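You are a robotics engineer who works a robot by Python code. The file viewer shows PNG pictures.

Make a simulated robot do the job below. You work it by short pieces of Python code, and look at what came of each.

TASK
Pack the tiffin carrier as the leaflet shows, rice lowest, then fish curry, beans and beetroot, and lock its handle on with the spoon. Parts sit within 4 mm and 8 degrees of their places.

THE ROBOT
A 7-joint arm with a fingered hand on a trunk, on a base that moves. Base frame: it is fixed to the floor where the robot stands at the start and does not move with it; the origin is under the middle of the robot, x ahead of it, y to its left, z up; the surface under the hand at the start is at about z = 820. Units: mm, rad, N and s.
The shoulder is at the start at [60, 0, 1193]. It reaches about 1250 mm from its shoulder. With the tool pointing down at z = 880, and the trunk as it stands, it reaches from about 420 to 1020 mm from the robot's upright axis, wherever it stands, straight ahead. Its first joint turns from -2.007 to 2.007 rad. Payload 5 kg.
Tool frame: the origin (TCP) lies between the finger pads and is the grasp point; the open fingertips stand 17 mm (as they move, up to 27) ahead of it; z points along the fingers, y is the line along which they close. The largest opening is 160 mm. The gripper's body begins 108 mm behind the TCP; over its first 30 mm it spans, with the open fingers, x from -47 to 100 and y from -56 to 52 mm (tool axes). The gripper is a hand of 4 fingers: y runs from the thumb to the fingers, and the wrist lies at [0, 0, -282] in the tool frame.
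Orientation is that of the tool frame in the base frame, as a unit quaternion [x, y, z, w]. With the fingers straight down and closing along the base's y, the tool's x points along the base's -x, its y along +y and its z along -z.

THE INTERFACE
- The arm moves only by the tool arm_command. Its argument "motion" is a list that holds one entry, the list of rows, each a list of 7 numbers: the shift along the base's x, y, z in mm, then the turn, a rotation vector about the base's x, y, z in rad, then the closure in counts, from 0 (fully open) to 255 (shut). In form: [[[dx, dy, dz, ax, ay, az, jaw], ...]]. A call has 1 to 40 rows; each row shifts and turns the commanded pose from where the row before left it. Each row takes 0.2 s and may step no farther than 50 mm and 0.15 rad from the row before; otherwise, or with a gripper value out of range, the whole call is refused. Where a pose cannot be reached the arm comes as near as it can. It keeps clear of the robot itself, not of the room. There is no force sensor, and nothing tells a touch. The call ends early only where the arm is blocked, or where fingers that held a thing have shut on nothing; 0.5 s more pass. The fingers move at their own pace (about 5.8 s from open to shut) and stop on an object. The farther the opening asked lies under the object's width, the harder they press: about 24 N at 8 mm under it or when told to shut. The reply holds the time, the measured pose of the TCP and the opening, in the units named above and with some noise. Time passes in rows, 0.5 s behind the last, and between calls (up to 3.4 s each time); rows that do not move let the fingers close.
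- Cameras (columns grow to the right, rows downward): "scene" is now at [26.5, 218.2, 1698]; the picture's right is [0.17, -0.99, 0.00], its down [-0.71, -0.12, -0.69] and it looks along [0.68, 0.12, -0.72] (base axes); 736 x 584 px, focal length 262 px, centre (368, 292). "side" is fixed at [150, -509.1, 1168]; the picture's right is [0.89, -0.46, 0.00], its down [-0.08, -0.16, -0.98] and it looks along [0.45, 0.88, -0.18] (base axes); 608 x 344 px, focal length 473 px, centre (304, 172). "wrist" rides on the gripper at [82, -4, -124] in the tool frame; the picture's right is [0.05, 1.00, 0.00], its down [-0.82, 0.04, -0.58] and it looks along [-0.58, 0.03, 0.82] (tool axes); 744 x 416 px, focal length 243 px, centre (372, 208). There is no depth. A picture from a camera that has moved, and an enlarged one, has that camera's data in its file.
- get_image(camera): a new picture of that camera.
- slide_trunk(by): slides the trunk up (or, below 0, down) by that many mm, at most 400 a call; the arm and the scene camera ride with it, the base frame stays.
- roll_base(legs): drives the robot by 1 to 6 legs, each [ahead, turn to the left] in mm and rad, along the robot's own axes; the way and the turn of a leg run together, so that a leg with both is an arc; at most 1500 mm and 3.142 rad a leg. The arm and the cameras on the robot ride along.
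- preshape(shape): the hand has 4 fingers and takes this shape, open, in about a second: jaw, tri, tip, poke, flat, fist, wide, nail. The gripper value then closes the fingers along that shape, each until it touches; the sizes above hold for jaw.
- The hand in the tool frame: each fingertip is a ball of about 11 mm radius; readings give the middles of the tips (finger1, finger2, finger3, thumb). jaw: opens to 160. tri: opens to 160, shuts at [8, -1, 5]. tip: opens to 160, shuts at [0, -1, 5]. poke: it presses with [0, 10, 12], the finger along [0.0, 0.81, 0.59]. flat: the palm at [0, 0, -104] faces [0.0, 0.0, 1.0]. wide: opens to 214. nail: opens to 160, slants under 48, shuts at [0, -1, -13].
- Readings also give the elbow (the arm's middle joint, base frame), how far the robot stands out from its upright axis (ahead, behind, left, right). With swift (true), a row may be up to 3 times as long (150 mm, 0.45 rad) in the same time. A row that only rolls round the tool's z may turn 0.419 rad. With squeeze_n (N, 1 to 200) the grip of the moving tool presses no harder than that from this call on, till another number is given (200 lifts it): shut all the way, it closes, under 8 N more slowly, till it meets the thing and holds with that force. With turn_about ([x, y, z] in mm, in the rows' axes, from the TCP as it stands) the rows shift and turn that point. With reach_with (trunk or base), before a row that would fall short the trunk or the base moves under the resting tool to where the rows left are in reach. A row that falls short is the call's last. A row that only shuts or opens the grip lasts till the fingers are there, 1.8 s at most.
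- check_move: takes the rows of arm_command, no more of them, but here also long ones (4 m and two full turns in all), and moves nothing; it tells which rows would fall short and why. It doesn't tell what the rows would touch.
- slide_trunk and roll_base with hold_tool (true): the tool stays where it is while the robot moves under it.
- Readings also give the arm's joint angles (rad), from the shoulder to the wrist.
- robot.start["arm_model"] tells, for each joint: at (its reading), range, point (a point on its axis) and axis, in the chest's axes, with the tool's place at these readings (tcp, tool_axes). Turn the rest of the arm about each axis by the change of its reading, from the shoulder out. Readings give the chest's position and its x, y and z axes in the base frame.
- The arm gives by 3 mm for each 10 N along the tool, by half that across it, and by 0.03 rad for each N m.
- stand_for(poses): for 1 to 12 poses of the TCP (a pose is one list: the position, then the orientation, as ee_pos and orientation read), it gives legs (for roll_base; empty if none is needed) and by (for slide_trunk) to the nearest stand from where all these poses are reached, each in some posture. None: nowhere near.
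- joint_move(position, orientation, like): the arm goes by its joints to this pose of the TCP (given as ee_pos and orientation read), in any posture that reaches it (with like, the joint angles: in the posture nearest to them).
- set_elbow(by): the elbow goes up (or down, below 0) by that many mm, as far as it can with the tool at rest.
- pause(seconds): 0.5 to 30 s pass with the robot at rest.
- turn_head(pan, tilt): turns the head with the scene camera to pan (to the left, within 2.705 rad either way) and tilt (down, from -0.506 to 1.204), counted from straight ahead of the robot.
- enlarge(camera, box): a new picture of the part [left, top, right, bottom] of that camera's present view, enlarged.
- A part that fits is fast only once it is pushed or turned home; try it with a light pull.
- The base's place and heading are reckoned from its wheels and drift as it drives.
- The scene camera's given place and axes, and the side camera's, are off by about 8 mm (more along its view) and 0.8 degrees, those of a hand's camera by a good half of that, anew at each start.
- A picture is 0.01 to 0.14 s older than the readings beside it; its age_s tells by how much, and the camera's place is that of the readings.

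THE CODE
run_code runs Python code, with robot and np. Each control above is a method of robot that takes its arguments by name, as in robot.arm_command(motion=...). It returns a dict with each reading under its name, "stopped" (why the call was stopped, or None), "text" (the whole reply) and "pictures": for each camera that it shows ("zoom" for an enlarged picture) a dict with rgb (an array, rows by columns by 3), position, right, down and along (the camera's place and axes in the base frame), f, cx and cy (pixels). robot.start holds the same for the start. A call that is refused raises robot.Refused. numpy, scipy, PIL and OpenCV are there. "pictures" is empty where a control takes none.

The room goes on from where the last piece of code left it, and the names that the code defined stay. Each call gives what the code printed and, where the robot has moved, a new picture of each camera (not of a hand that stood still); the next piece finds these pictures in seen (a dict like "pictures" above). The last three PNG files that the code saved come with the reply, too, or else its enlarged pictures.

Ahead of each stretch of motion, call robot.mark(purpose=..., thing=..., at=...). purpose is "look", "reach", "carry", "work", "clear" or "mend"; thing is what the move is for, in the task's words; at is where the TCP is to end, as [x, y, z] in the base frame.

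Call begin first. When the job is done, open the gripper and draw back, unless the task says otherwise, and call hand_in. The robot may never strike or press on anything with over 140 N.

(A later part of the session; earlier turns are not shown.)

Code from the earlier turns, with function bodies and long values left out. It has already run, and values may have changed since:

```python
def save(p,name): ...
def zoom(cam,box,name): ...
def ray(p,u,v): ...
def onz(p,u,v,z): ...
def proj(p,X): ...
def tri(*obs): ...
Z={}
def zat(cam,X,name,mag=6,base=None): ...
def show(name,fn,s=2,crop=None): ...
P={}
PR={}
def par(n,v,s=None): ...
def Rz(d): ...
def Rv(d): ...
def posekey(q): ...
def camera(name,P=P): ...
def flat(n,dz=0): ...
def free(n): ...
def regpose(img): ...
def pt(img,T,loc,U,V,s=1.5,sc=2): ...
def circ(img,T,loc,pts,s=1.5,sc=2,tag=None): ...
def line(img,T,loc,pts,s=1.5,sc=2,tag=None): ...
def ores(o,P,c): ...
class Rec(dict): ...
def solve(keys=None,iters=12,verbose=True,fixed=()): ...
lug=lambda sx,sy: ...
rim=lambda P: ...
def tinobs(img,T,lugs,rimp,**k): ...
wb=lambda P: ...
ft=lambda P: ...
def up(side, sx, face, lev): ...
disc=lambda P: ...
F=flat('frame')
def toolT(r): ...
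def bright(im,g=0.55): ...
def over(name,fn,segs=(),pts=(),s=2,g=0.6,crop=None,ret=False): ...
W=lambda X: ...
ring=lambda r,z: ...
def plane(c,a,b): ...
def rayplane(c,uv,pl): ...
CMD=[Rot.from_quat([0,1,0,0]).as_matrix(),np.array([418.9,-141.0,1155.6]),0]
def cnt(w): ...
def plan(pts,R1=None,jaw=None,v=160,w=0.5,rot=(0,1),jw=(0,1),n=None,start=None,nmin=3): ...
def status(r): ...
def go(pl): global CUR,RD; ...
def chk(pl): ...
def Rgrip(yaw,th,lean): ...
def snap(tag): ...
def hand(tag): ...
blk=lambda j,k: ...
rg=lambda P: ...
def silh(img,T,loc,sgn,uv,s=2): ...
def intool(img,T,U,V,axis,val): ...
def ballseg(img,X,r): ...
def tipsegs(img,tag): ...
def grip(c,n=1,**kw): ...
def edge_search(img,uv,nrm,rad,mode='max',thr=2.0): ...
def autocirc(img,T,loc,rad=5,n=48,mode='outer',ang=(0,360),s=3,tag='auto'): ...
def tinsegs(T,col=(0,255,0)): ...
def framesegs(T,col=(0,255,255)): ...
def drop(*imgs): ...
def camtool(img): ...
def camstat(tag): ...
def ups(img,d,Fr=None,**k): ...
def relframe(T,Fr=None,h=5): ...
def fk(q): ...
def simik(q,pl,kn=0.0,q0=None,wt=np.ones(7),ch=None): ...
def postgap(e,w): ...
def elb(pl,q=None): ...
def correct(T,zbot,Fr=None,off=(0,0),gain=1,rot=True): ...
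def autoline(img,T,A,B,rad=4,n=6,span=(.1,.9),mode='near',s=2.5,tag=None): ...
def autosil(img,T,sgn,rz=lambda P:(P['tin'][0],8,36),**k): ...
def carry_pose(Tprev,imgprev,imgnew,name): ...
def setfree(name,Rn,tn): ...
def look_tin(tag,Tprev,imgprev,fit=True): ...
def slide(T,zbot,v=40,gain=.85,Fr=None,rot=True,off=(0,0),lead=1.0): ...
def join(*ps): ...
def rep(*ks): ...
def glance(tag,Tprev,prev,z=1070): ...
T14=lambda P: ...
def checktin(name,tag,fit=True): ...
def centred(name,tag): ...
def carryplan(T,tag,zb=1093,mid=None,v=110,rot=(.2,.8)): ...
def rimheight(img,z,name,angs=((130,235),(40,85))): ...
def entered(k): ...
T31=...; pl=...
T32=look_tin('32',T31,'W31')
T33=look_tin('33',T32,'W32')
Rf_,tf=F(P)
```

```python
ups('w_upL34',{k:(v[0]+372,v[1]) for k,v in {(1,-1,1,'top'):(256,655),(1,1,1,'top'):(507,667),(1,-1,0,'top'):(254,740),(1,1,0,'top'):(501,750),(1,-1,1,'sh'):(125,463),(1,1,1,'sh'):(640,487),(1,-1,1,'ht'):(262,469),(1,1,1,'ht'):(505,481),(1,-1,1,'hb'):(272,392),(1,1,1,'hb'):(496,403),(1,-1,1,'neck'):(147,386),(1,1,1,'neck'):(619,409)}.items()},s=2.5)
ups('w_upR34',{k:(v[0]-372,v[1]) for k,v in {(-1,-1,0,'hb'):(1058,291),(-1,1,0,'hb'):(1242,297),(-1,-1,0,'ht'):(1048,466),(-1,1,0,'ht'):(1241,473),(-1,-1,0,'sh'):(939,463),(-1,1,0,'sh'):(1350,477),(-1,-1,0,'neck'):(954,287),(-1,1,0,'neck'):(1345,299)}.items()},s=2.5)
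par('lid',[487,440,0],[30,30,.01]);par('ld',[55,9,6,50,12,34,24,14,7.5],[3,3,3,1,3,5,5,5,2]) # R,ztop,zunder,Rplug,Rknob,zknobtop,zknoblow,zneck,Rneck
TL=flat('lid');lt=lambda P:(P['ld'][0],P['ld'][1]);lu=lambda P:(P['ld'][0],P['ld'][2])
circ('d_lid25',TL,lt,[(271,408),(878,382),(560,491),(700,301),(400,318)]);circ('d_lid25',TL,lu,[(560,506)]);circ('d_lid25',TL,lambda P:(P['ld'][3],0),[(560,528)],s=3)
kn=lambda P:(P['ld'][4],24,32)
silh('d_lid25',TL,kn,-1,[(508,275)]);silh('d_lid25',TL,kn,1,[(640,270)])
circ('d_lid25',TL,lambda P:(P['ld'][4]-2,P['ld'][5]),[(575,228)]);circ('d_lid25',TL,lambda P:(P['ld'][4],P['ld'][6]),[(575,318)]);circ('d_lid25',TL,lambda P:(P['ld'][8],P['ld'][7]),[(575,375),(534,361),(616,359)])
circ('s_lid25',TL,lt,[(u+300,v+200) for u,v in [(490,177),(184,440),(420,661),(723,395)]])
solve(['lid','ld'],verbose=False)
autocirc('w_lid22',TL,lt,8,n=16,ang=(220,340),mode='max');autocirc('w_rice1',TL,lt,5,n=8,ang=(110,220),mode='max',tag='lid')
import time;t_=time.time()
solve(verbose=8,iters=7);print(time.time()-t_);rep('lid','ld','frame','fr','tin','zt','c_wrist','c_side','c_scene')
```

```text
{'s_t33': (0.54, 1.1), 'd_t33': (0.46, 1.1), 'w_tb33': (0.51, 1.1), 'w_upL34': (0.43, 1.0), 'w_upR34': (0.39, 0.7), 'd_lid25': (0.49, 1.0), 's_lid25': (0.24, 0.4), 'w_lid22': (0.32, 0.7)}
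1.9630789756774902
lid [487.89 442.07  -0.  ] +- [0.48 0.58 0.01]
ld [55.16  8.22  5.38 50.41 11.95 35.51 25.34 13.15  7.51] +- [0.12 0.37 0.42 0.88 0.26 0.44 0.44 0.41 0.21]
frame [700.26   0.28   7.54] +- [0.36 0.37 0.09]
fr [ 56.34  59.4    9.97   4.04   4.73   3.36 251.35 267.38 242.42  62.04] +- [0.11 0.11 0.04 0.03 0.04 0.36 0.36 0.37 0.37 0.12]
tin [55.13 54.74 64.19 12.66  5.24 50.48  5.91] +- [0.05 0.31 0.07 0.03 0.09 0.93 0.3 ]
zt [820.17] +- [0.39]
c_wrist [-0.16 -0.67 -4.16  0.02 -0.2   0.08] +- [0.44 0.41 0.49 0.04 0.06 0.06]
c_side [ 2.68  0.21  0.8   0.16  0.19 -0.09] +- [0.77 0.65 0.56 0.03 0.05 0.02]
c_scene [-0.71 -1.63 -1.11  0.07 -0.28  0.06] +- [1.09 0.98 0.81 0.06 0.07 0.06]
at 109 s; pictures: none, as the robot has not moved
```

```python
robot.mark(purpose='clear',thing='beetroot tin',at=[702,2,1130])
r=grip(cnt(132))
g=np.r_[P['lid'][:2],854.3];Rg=Rgrip(18,0,0);p0=CMD[1].copy()
pl=plan([[*p0[:2],1085],[*p0[:2],1155],[g[0],g[1]-5,1120],[g[0],g[1],890]],Rg,cnt(50),v=125,rot=(.3,.8),jw=(.18,.8))
q=elb(pl);print(pl['pos'][::3])
robot.mark(purpose='reach',thing='lid',at=g.round().tolist())
r=go(pl);snap('35');camstat('35')
def lidsegs(T,col=(0,255,0)):
    R,t=T(P);d=P['ld'];return [(ring(a,b)@R.T+t,col) for a,b in ((d[0],d[1]),(d[4]-2,d[5]),(d[4],d[6]))]
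zat('wrist',np.r_[g[:2],840],'w_lid35',mag=2);zat('side',np.r_[g[:2],870],'d_lid35',mag=4)
zat('side',[695,20,1010],'d_b35',mag=4);T4=rimheight('d_b35',974,'st4')
over('w_lid35','z1.png',lidsegs(TL),g=.8);over('d_lid35','z2.png',lidsegs(TL)+tipsegs('d_lid35','35'),g=.7);over('d_b35','z3.png',tinsegs(T4)+framesegs(F),s=1)
```

```text
t 110.9 stopped None pos [ 703.3    2.1 1014.1] err [ 1.09 -0.32 -0.44] rot err deg [ 0.13  0.26 -0.23] w 131.9
 tips [[30.0, 76.3, 7.0], [-0.4, 75.8, 6.2], [-30.2, 76.0, 6.9], [0.8, -79.1, 3.6]] q [0.459, 0.625, 0.616, 1.833, -0.468, 0.846, 0.258] elbow [359.9, -119.6, 1577.9] chest [0.4, 1.0, 1192.2]
n 30 end q [-0.36  0.77  0.57  1.94 -0.69  0.63  1.06] elbow [ 403.36  154.12 1523.94] least shelf gap (axis) 121
[[ 702.21    2.42 1014.54]
 [ 702.21    2.42 1042.39]
 [ 702.21    2.42 1115.3 ]
 [ 667.58   72.66 1142.83]
 [ 627.15  154.66 1141.81]
 [ 586.8   236.49 1135.8 ]
 [ 547.66  316.19 1115.01]
 [ 514.27  384.84 1065.91]
 [ 494.19  427.16  989.03]
 [ 488.31  440.62  917.8 ]
 [ 487.89  442.07  890.  ]]
t 117.4 stopped None pos [486.  439.8 890.3] err [-1.89 -2.27  0.3 ] rot err deg [-0.28  0.2  -0.18] w 49.8
 tips [[29.7, 34.7, 6.7], [-0.8, 35.3, 5.9], [-29.1, 34.6, 6.1], [-0.4, -37.0, 3.7]] q [-0.354, 0.775, 0.576, 1.939, -0.693, 0.641, 1.066] elbow [402.8, 150.9, 1522.3] chest [0.7, 0.4, 1191.7]
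by camera: err [-1.02 -2.31  1.52] [-0.32  0.23 -0.18]
st4 [700.14   0.37 974.75   0.26   0.03   7.54]
at 117 s; pictures: scene, wrist, side, z1.png, z2.png, z3.png
```

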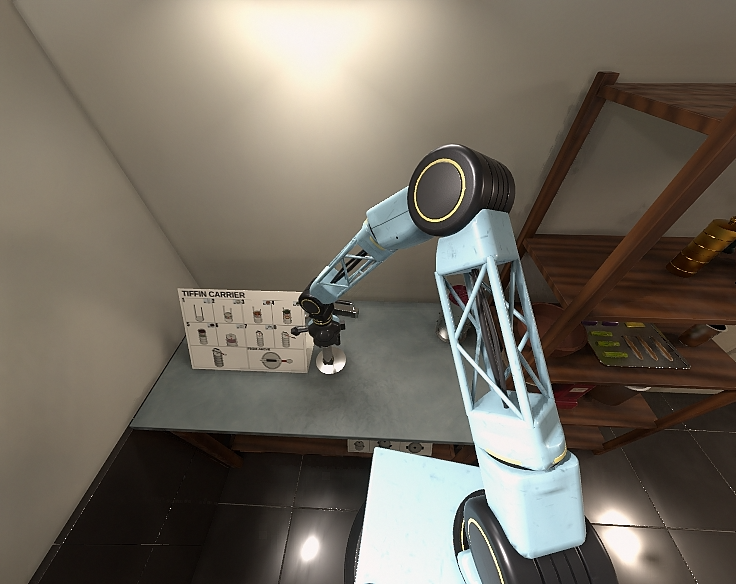

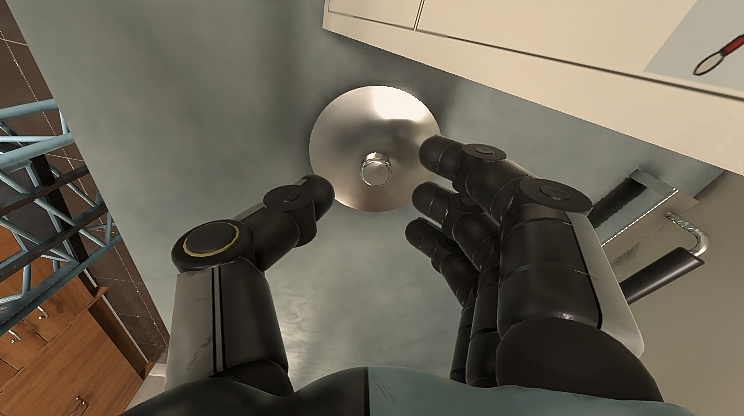

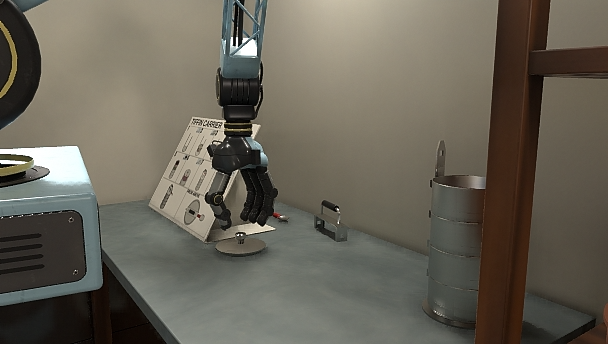

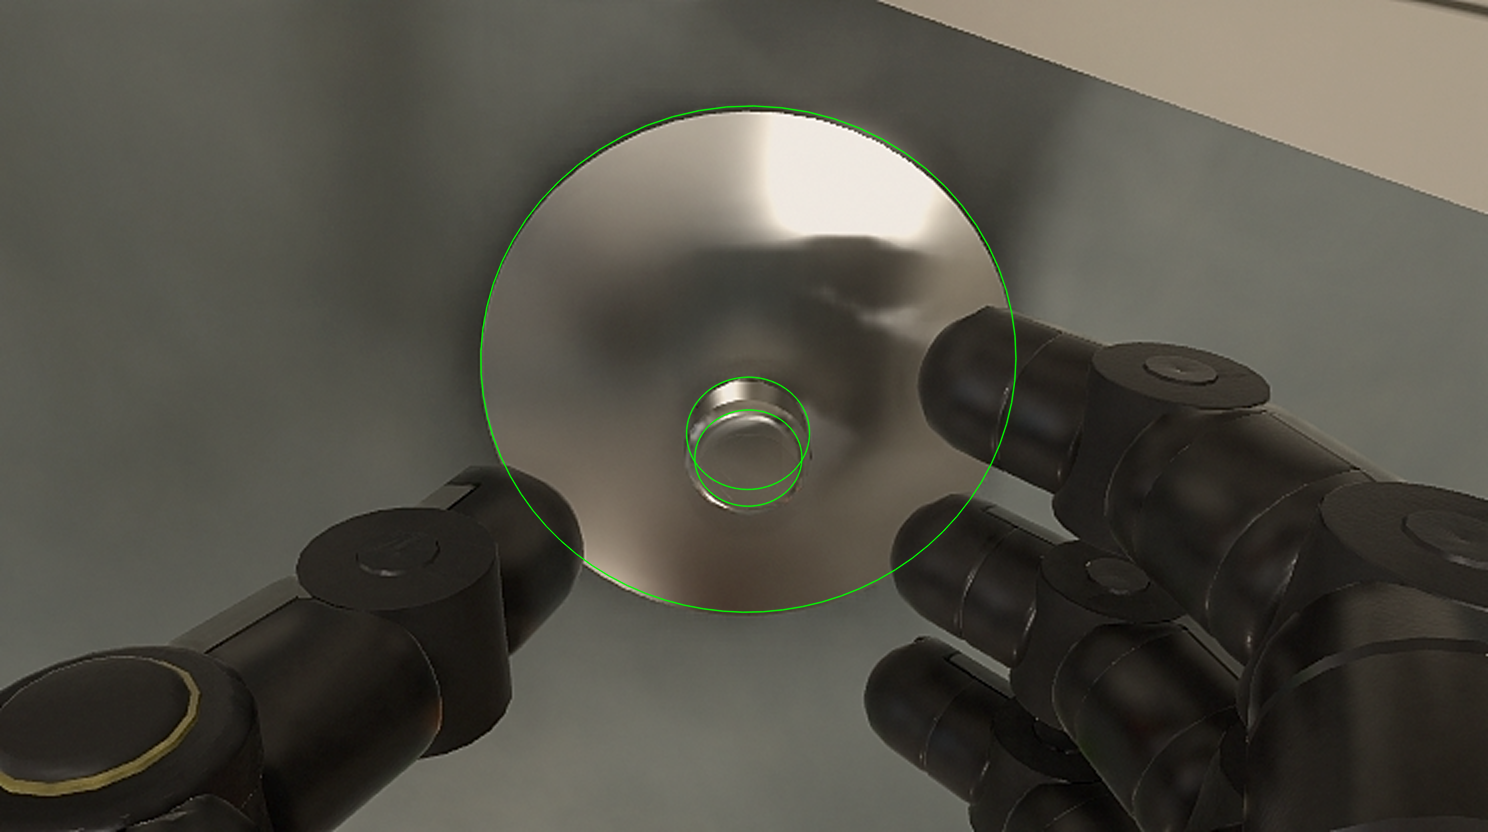

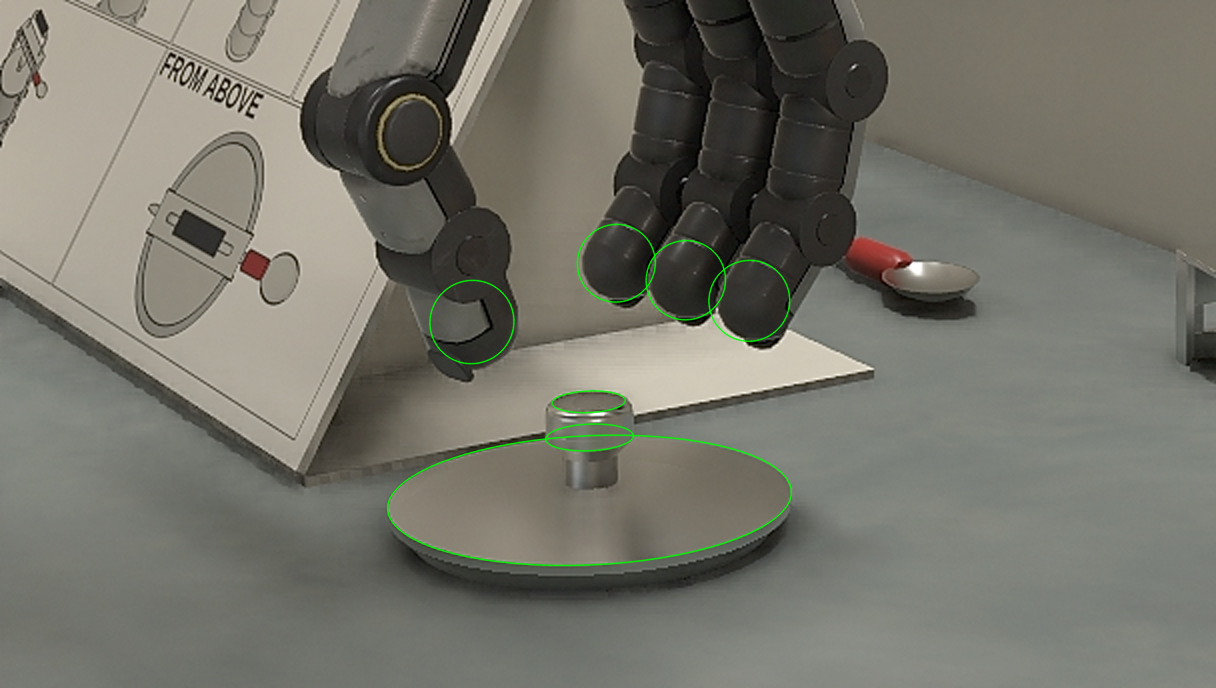

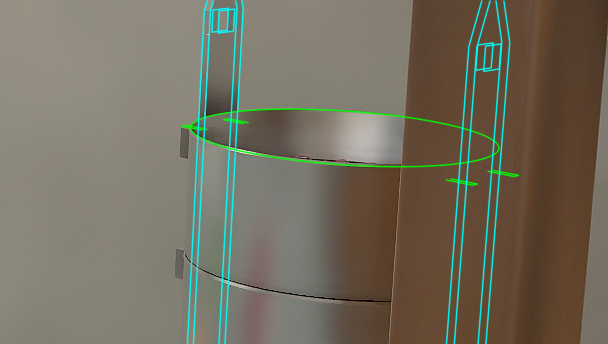

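```python
zat('wrist',[720,460,850],'w_handle35',mag=3)
r=go(plan([g+Rg@[0,.5,0]],jaw=cnt(40),v=40));snap('36');camstat('36')
def lidfit(tag,init,prior=(5,5,1,.2,.2,.01),side=False):
    k='l'+tag;par(k,init,prior);T=free(k);X=P[k][:3]+[0,0,15];w='w_lid'+tag;d='d_lid'+tag;zat('wrist',X,w,mag=2);zat('side',X+[0,0,10],d,mag=5)
    for rad in (10,5,3):
        autocirc(w,T,lt,rad,n=48,mode='max')
        if side: autocirc(d,T,lt,rad,n=14,ang=(140,235),mode='near')
        solve([k],verbose=rad==3)
    R,t=camtool(w);Rt,tt=T(P);dk=R.T@(tt+Rt@[0,0,30]-t);print(k,P[k],'knob in tool',dk)
    over(w,'z1.png',lidsegs(T)+framesegs(F),g=.8);over(d,'z2.png',lidsegs(T)+framesegs(F),g=.7);return T,dk
T,dk=lidfit('36',[*P['lid'][:2],820.2,0,0,0])
if abs(dk[0])<1.3 and abs(dk[1])<3:
    r=grip(cnt(12));snap('37');T37,dk=lidfit('37',P['l36'],(3,3,1,1,1,.01),True)
```

```text
t 118.9 stopped None pos [489.5 442.4 856. ] err [1.13 0.18 1.7 ] rot err deg [-0.28  0.2  -0.18] w 40.4
 tips [[30.4, 30.4, 6.0], [0.0, 31.3, 5.7], [-29.9, 31.3, 7.4], [0.3, -33.4, 4.0]] q [-0.391, 0.827, 0.525, 1.927, -0.726, 0.592, 1.089] elbow [413.9, 171.0, 1503.2] chest [0.7, 0.4, 1191.7]
by camera: err [ 0.37 -0.14  0.87] [-0.22  0.24 -0.13]
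{'w_lid36': (0.57, 1.8)}
l36 [488.03 442.28 820.03   0.05  -0.02   0.  ] knob in tool [ 0.39 -0.6   5.15]
t 120.2 stopped None pos [489.3 442.3 856.4] err [0.93 0.08 2.1 ] rot err deg [-0.35  0.11 -0.02] w 16.9
 tips [[30.0, 8.8, 2.4], [-0.3, 23.4, 6.2], [-29.7, 8.3, 2.7], [-0.2, -15.7, 2.0]] q [-0.393, 0.826, 0.524, 1.93, -0.728, 0.588, 1.093] elbow [415.2, 172.7, 1505.2] chest [0.7, 0.4, 1191.8]
{'w_lid37': (1.11, 2.0), 'd_lid37': (0.8, 1.4)}
l37 [490.27 442.49 820.59  -0.76   1.19   0.  ] knob in tool [0.71 2.09 4.94]
at 120 s; pictures: scene, wrist, side, z1.png, z2.png
```

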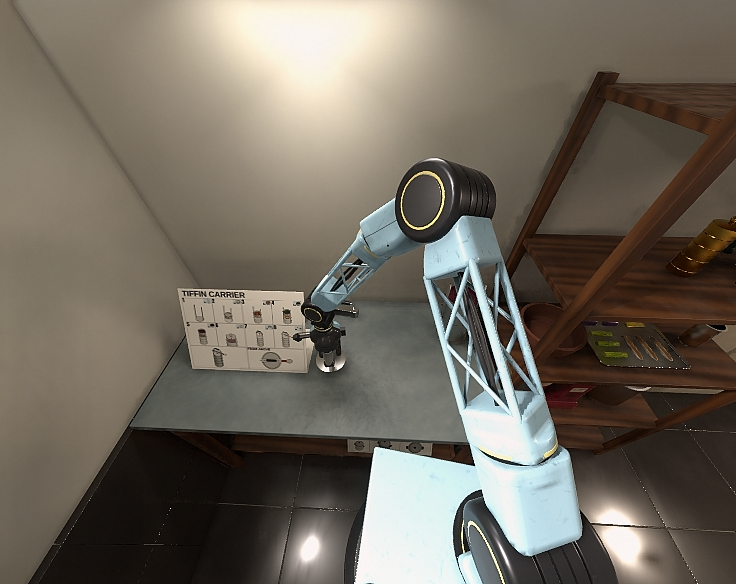

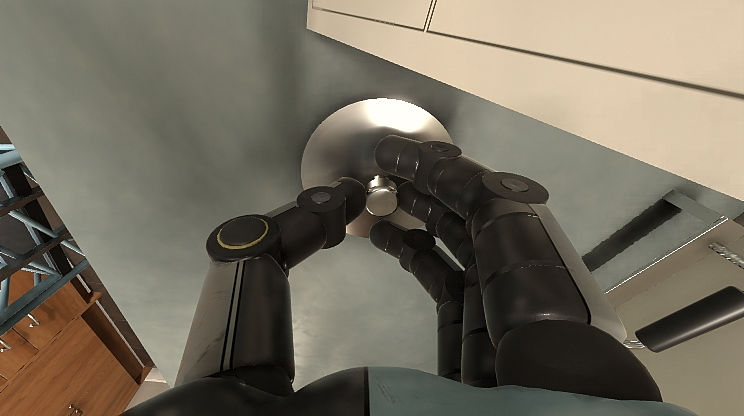

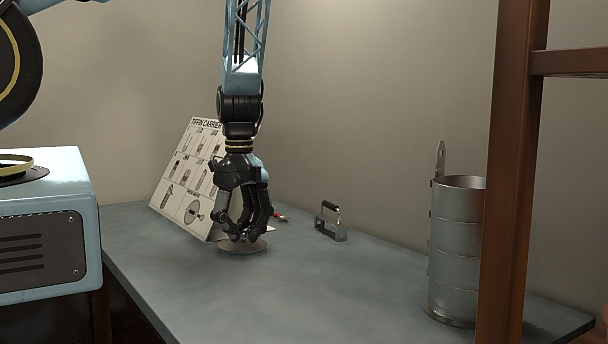

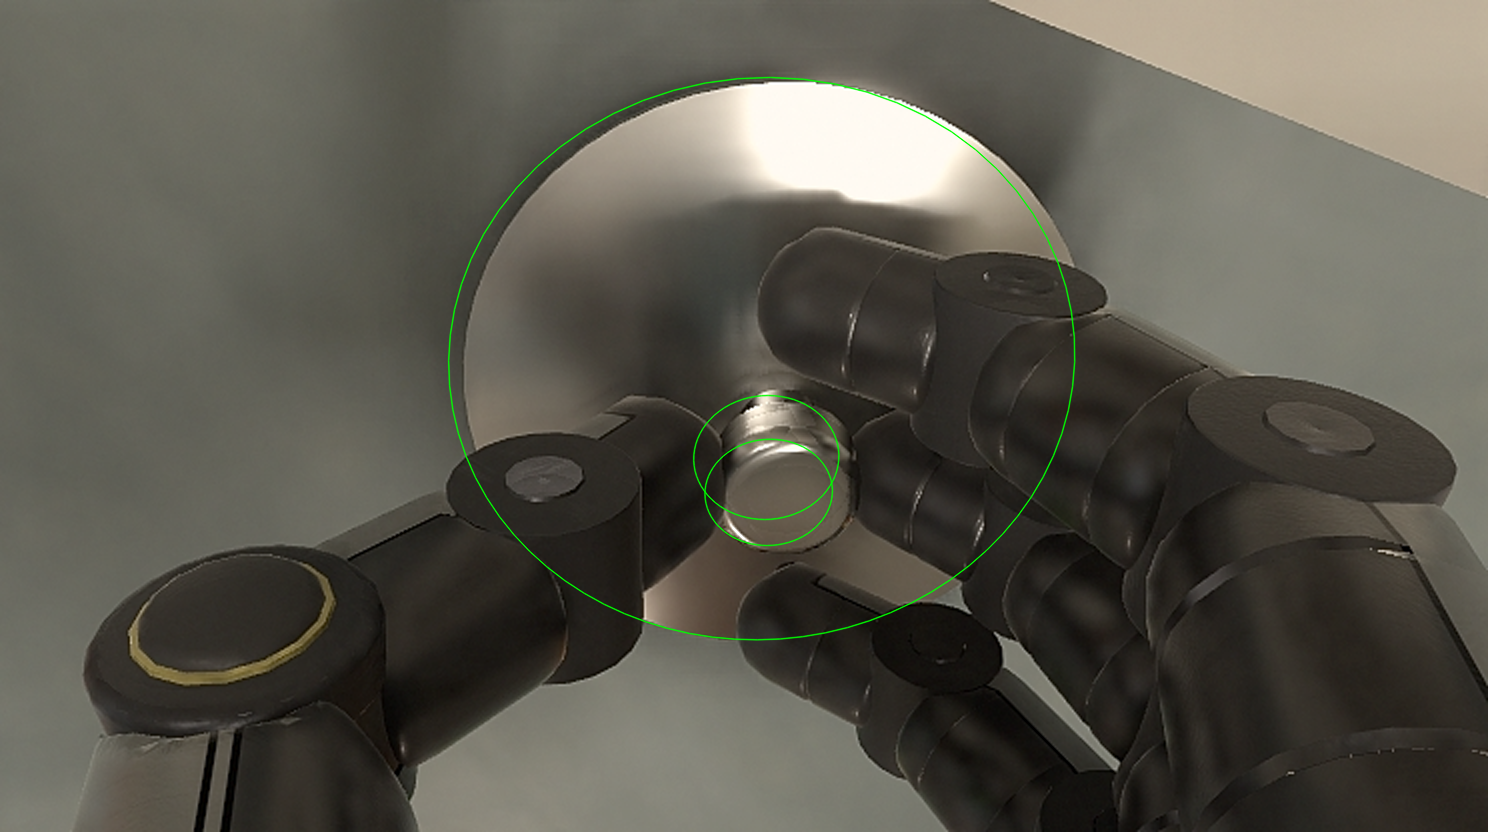

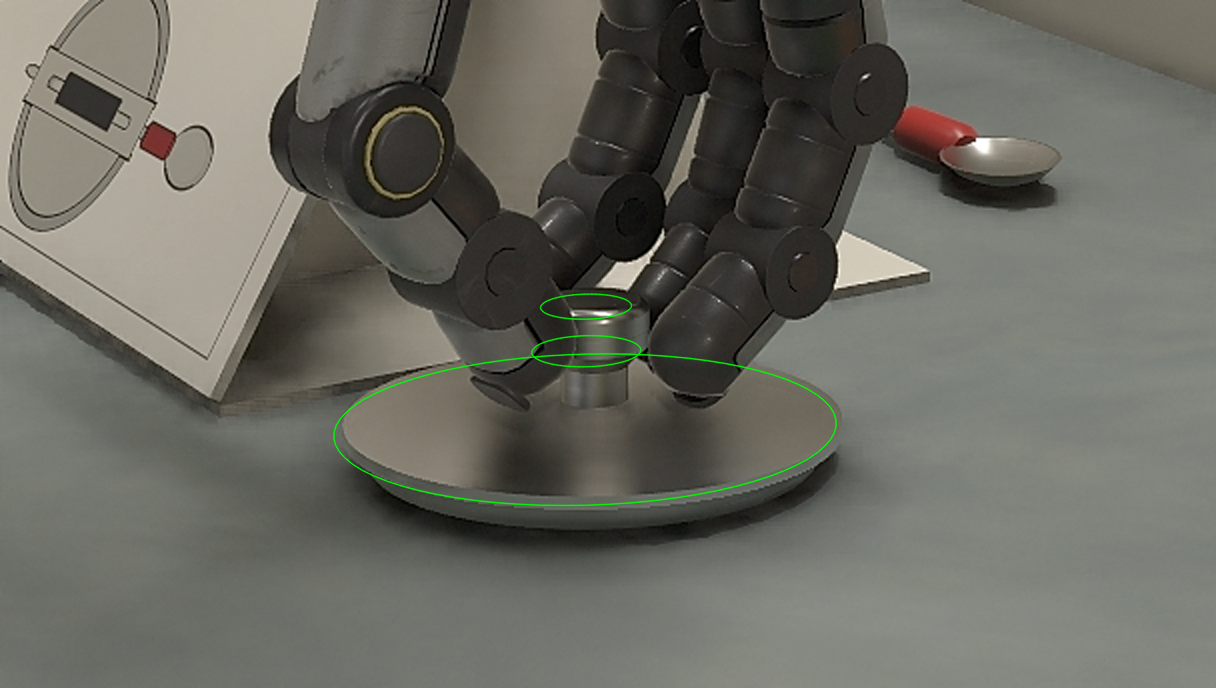

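```python
robot.mark(purpose='carry',thing='lid',at=[695,0,1058])
r=go(plan([CMD[1]+[0,0,35]],v=40));snap('38');camstat('38')
R,t=camtool('W38');X=t+R@[0,5,33]
T38,dk=lidfit('38',[*X,-.7,2.2,0],(4,4,3,2,2,.01),True)
```

```text
t 121.7 stopped None pos [486.7 441.8 889.8] err [-1.67 -0.42  0.5 ] rot err deg [-0.28  0.2  -0.18] w 13.9
 tips [[30.1, 14.2, 5.3], [0.0, 23.0, 6.5], [-30.1, 13.2, 5.1], [0.1, -18.4, 4.4]] q [-0.365, 0.773, 0.562, 1.937, -0.681, 0.635, 1.056] elbow [400.4, 155.3, 1524.7] chest [0.9, 0.5, 1191.7]
by camera: err [-1.62  0.18  0.74] [-0.21  0.28 -0.14]
{'w_lid38': (0.46, 1.2), 'd_lid38': (1.29, 2.2)}
l38 [489.18 442.94 856.17  -2.62  -2.07   0.  ] knob in tool [1.41 1.9  3.91]
at 122 s; pictures: scene, wrist, side, z1.png, z2.png
```

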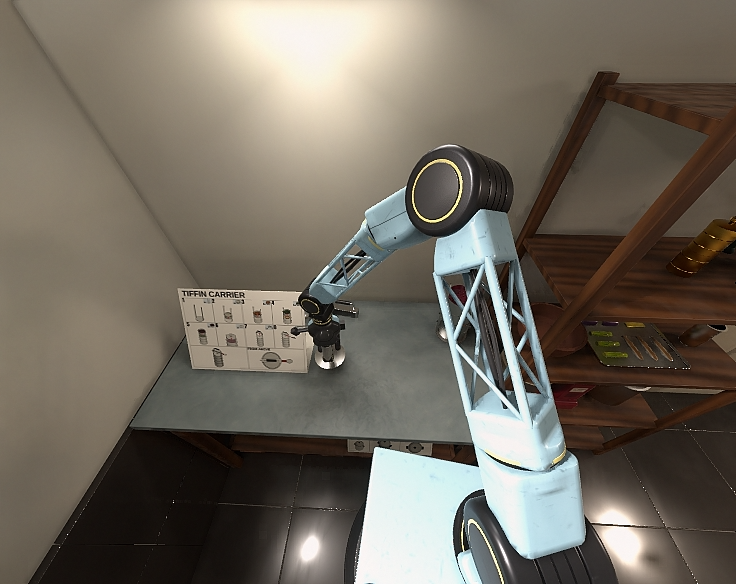

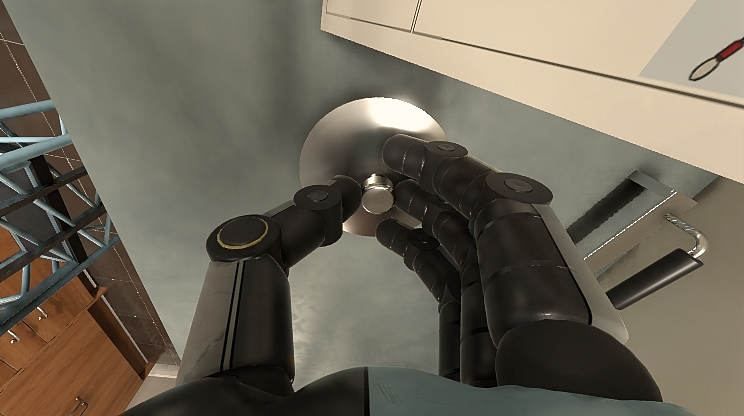

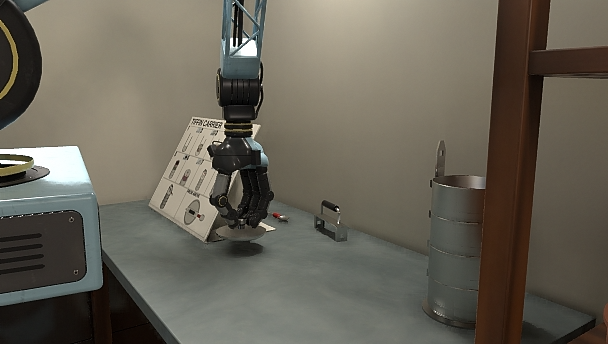

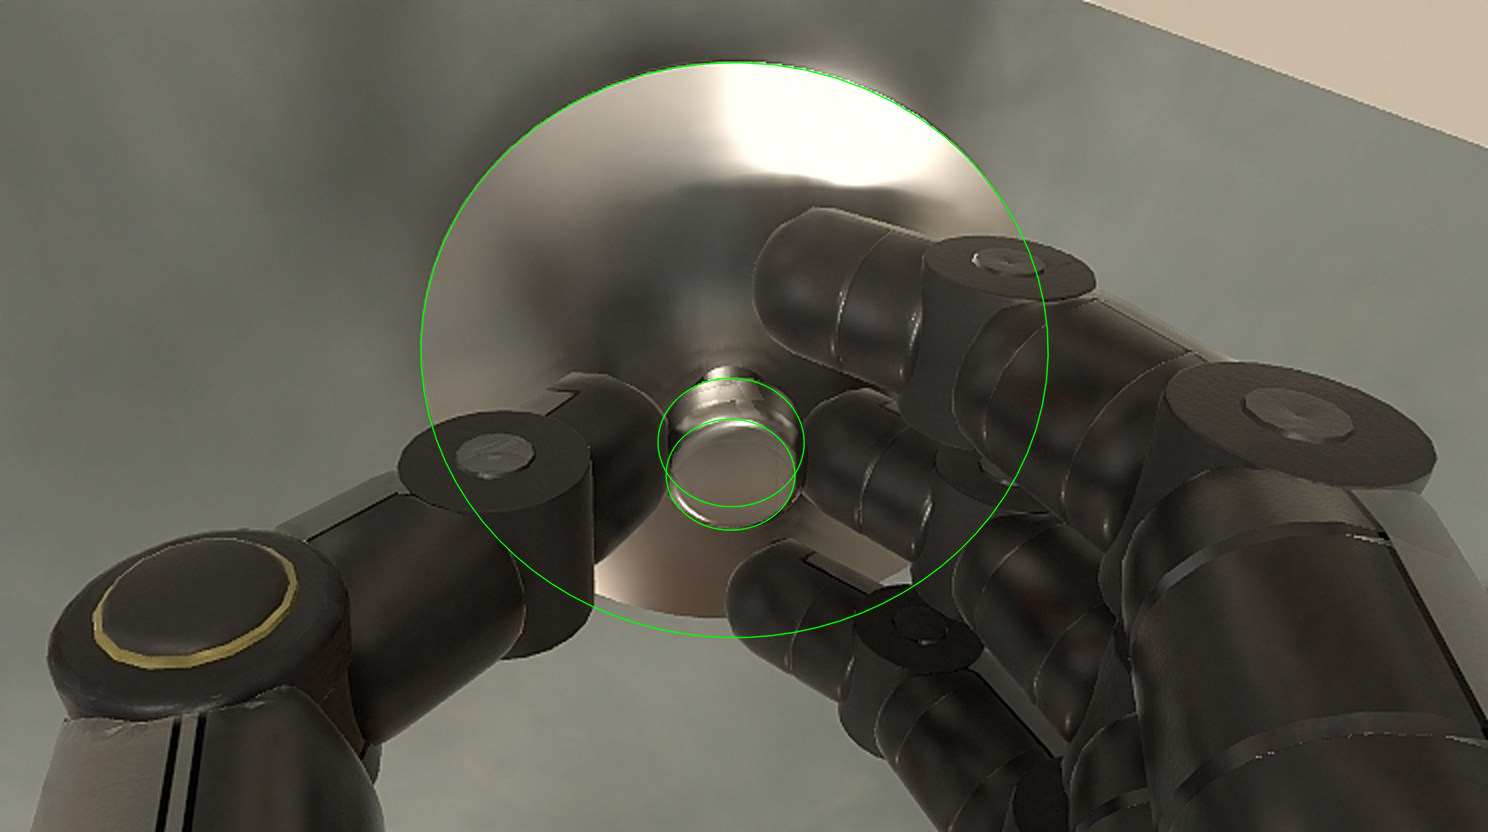

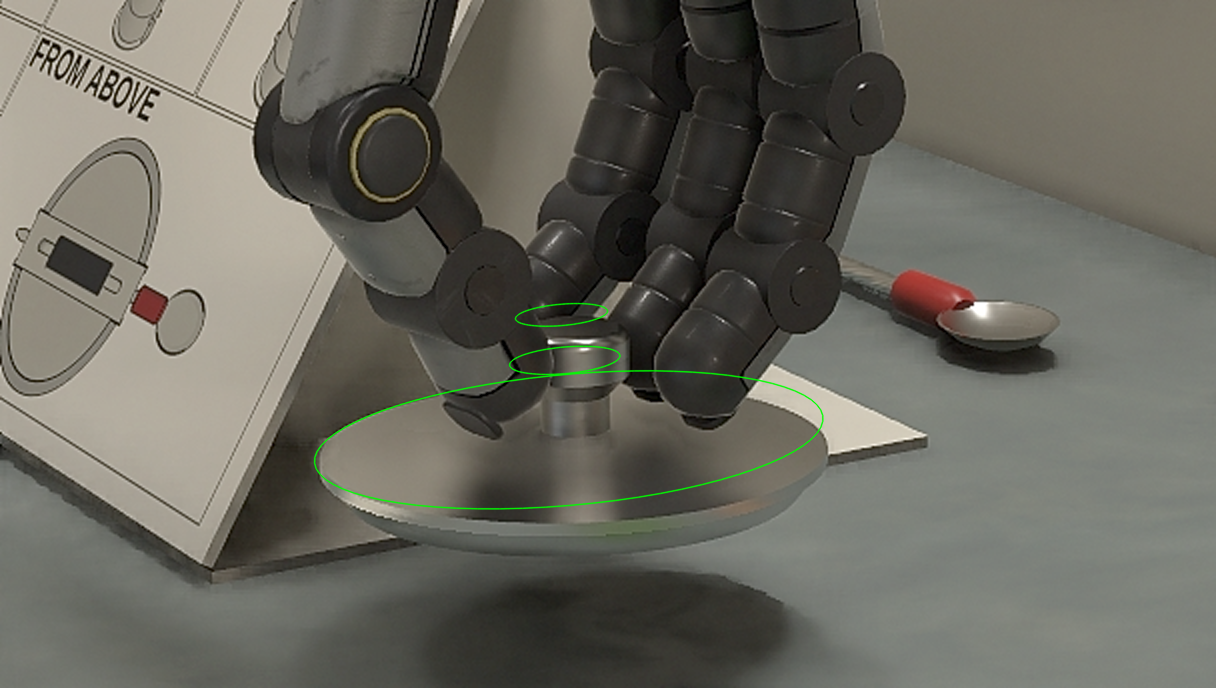

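```python
drop('w_lid37','d_lid37','w_lid38','d_lid38');del PR['l38'];PR['l38']=(P['l38'].copy(),np.array([20,20,20,9,9,.01]))
neck=lambda P:(P['ld'][8],P['ld'][7])
circ('w_lid38',T38,lt,[(735,62),(421,345),(700,617),(600,595),(1039,280)])
circ('d_lid38',T38,lt,[(319,458),(829,450),(580,522),(760,401),(380,411)]);circ('d_lid38',T38,neck,[(576,437),(541,425),(610,423)])
solve(['l38']);rep('l38');R,t=camtool('W38');Rt,tt=T38(P);print(R.T@(tt+Rt@[0,0,30]-t),R.T@(tt-t),R.T@Rt[:,2])
P['l38'][5]=18
pl=carryplan(T38,'38',zb=1095,v=120);print(pl['pos'][::2]);elb(pl);print(pl['end'])
```

```text
{'w_lid38': (1.2, 2.5), 'd_lid38': (0.63, 1.1)}
l38 [489.53 443.33 853.18  -0.6    1.31  -0.  ] +- [0.16 0.15 0.15 0.23 0.34 0.01]
[0.13 3.72 6.85] [ 0.1   3.15 36.84] [ 0.    0.02 -1.  ]
[[ 488.37  442.22  889.3 ]
 [ 488.4   442.15  901.15]
 [ 488.87  441.15  934.63]
 [ 490.77  437.1   983.77]
 [ 495.24  427.58 1039.43]
 [ 503.17  410.69 1093.53]
 [ 519.02  376.92 1135.84]
 [ 541.34  329.39 1158.29]
 [ 565.2   278.56 1169.48]
 [ 589.46  226.9  1174.39]
 [ 613.81  175.04 1175.36]
 [ 638.15  123.19 1173.9 ]
 [ 662.15   72.08 1169.15]
 [ 682.65   28.42 1159.03]
 [ 694.62    2.93 1141.86]
 [ 696.15   -0.35 1130.78]]
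n 30 end q [ 0.52  0.46  0.67  1.79 -0.33  0.99  0.15] elbow [ 291.83 -100.18 1624.89] least shelf gap (axis) 143
[array([[-0.13,  0.99,  0.02],
       [ 0.99,  0.13,  0.  ],
       [ 0.  ,  0.02, -1.  ]]), array([ 696.15,   -0.35, 1130.78]), 235.875]
at 122 s; pictures: none, as the robot has not moved
```

```python
r=go(pl);snap('39');camstat('39')
def look_lid(tag,Tprev,prev):
    k='l'+tag;T=carry_pose(Tprev,'W'+prev,'W'+tag,k);PR[k]=(P[k].copy(),np.array([3,3,3,1.5,1.5,.01]));Rt,tt=T(P)
    w,wb_,d,s='w_l'+tag,'w_lb'+tag,'d_l'+tag,'s_l'+tag
    zat('wrist',tt+[0,10,10],w,mag=2);zat('wrist',tt+Rt@[0,58,5],wb_,mag=4);zat('side',tt+[-5,30,0],d,mag=4.5);zat('scene',tt,s,mag=6.5)
    keys=[k,posekey(Z[w]),posekey(Z[s])]
    for rad in (9,4,2.5):
        autocirc(w,T,lt,rad,n=24,ang=(35,175),mode='max');autocirc(w,T,lt,rad,n=5,ang=(240,268),mode='max',tag='b')
        autocirc(s,T,lt,rad,n=20,ang=(60,260),mode='max');autocirc(d,T,lambda P:(P['ld'][3],0),rad,n=8,ang=(160,235),mode='near')
        autosil(d,T,-1,rz=lambda P:(P['ld'][0],6,7.6),rad=rad,n=2)
        for sx in (1,-1): autoline(wb_,F,up(1,sx,1,'base'),up(1,sx,1,'sh'),rad=rad,span=(.85,.97),tag='u1%d'%sx,n=4)
        autoline(wb_,F,up(1,-1,1,'top'),up(1,1,1,'top'),rad=rad*1.3,span=(.2,.8),n=3,tag='u2')
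        autoline(wb_,F,up(1,-1,0,'top'),up(1,1,0,'top'),rad=rad*1.3,span=(.2,.8),n=3,tag='u4')
        for fc_ in (0,1): autoline(s,F,up(1,-1,fc_,'top'),up(1,-1,fc_,'sh'),rad=2.5,n=3,tag='u%d'%fc_)
        solve(keys,verbose=4 if rad<3 else False)
    rep(*keys);relframe(T,h=7)
    sg=lidsegs(T)+framesegs(F)
    over(w,'z1.png',sg,g=.8);over(d,'z2.png',sg,g=.7);over(s,'z3.png',sg,g=.7,crop=(300,200,1200,950));return T
T39=look_lid('39',T38,'38')
```

```text
t 128.2 stopped None pos [ 695.9   -1.4 1133. ] err [-0.25 -1.05  2.22] rot err deg [-0.2   0.02 -0.03] w 13.1
 tips [[30.4, 15.1, 6.5], [0.1, 21.9, 7.4], [-30.1, 15.3, 6.1], [0.5, -19.6, 4.8]] q [0.517, 0.459, 0.668, 1.789, -0.337, 0.991, 0.154] elbow [293.6, -100.9, 1626.0] chest [0.7, 0.2, 1192.0]
by camera: err [ 0.32 -0.08  3.13] [-0.14  0.08 -0.02]
{'w_l39': (0.55, 1.4), 's_l39': (1.03, 1.6), 'd_l39': (1.43, 2.3), 'w_lb39': (0.66, 1.2)}
l39 [ 697.92   -0.53 1095.96   -0.63    0.96    7.52] +- [0.21 0.17 0.58 0.36 0.75 0.01]
n_wrist_679.2_80.2_1257.5 [-0.02 -0.35  0.28 -0.03 -0.   -0.01] +- [0.26 0.23 0.41 0.07 0.07 0.08]
n_scene_26.5_218.2_1698.0 [-0.08  0.08 -0.12 -0.03  0.01  0.03] +- [0.34 0.4  0.28 0.02 0.02 0.02]
rel bottom [ -2.3   -0.44 282.79] rel top [ -1.44  -0.03 330.28] rot [-0.49  1.04 -0.02]
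at 128 s; pictures: scene, wrist, side, z1.png, z2.png, z3.png
```

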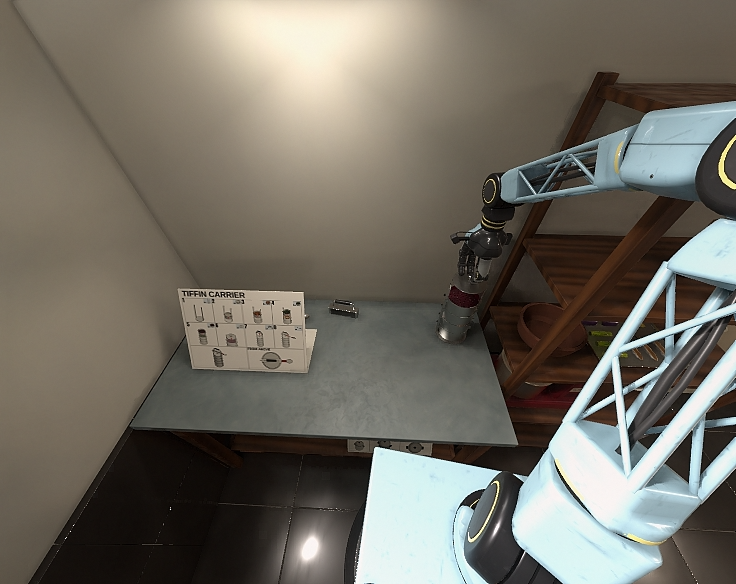

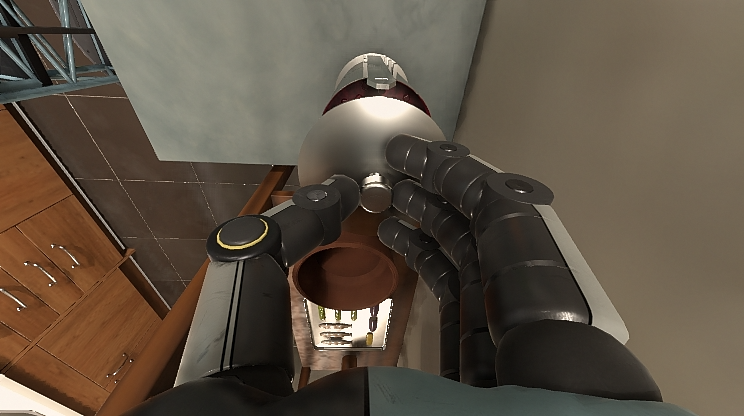

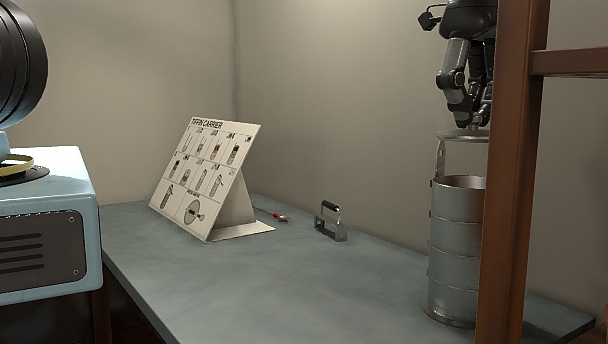

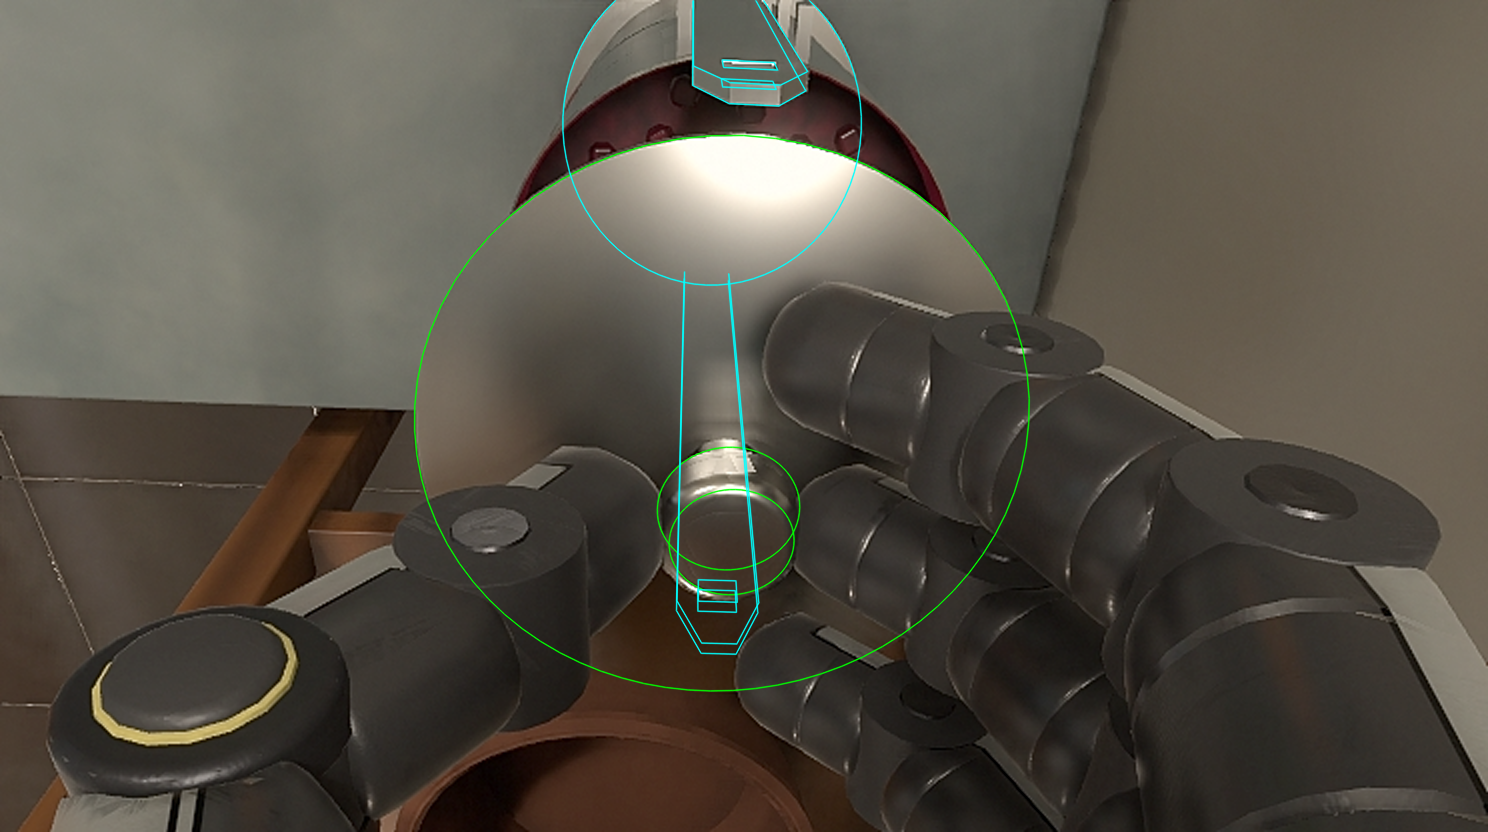

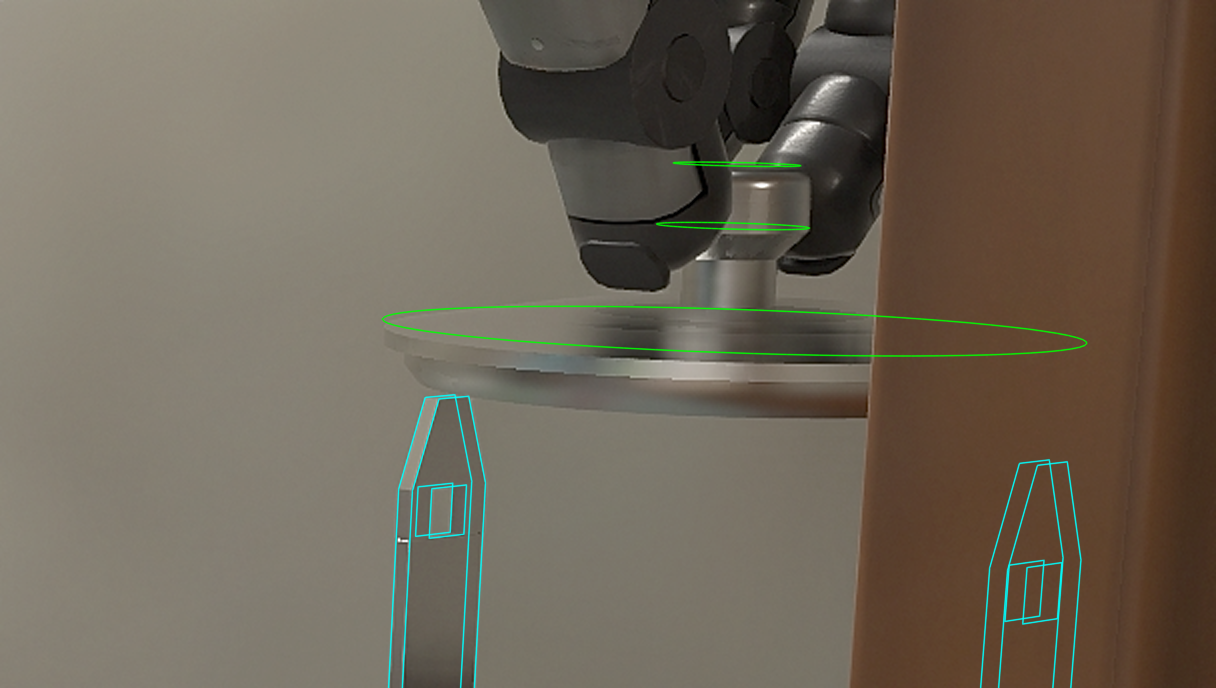

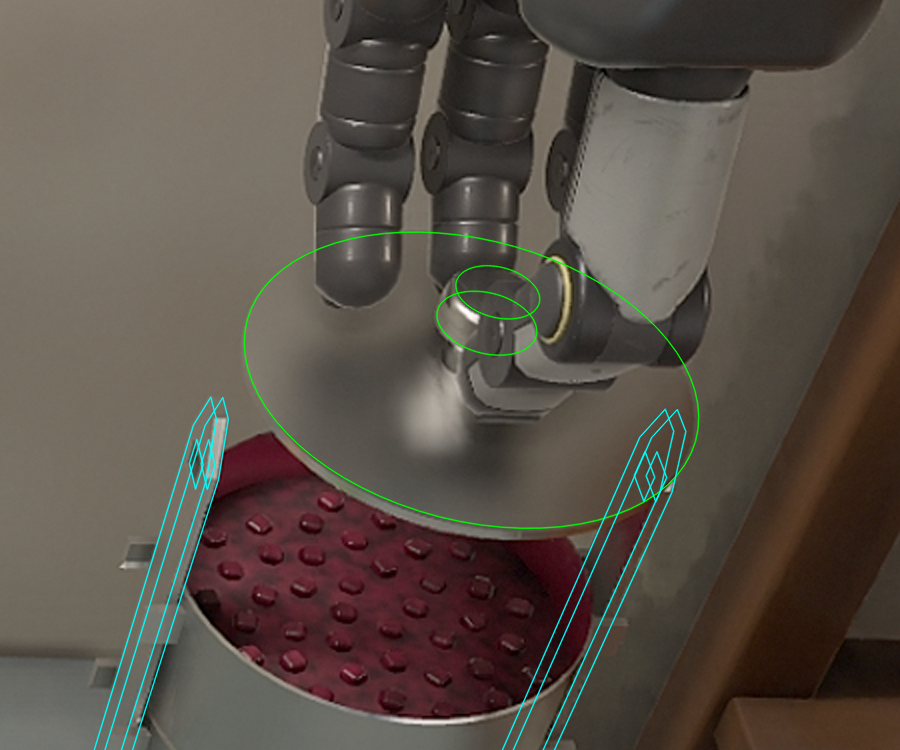

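```python
drop('s_l39','d_l39')
circ('d_l39',T39,lt,[(865,362),(600,352)]);circ('d_l39',T39,lu,[(865,382),(600,372)]);silh('d_l39',T39,kn,1,[(810,200)],s=1.5);silh('d_l39',T39,lambda P:(P['ld'][0],5,8),-1,[(383,332)],s=1.5)
circ('s_l39',T39,lu,[(840,740),(700,722),(620,682)]);ups('s_l39',{(1,-1,1,'top'):(516,619),(1,-1,0,'top'):(528,619),(1,-1,1,'sh'):(507,678),(1,-1,0,'sh'):(519,679)})
solve(['l39',posekey(Z['w_l39']),posekey(Z['s_l39'])],verbose=4);rep('l39');relframe(T39,h=7)
```

```text
{'w_l39': (0.7, 1.5), 'w_lb39': (0.69, 1.3), 'd_l39': (0.7, 1.3), 's_l39': (0.6, 1.3)}
l39 [ 697.8    -0.96 1094.31   -1.45    1.12    7.52] +- [0.19 0.17 0.47 0.36 0.5  0.01]
rel bottom [ -2.44  -0.75 281.13] rel top [ -1.36   0.32 328.61] rot [-1.29  1.3  -0.02]
at 128 s; pictures: none, as the robot has not moved
```

```python
r=go(slide(T39,1074,v=18,gain=.8,lead=1));snap('40');camstat('40')
T40=look_lid('40',T39,'39')
```

```text
t 129.9 stopped None pos [ 697.8   -0.1 1112.9] err [ 0.25 -0.01  2.46] rot err deg [-0.25  0.1  -0.03] w 13.1
 tips [[30.4, 15.1, 6.5], [0.1, 21.9, 7.4], [-30.1, 15.3, 6.1], [0.5, -19.6, 4.8]] q [0.541, 0.482, 0.689, 1.817, -0.353, 0.937, 0.166] elbow [297.1, -110.7, 1621.6] chest [0.9, 0.1, 1191.7]
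by camera: err [-1.02  0.46  1.68] [-0.03  0.16  0.04]
{'w_l40': (0.51, 1.1), 's_l40': (0.93, 1.9), 'd_l40': (0.98, 1.7), 'w_lb40': (0.43, 1.1)}
l40 [ 699.35    1.   1073.68    0.43   -0.45    7.62] +- [0.2  0.17 0.56 0.36 0.69 0.01]
n_wrist_677.4_78.2_1237.2 [ 0.61 -0.37  0.13 -0.03 -0.06  0.  ] +- [0.24 0.21 0.39 0.07 0.07 0.08]
n_scene_26.8_218.1_1697.7 [ 0.08 -0.    0.   -0.01 -0.03  0.  ] +- [0.48 0.47 0.48 0.06 0.03 0.06]
rel bottom [ -0.87   0.79 260.51] rel top [ -1.29   0.49 308.  ] rot [ 0.36 -0.51  0.08]
at 130 s; pictures: scene, wrist, side, z1.png, z2.png, z3.png
```

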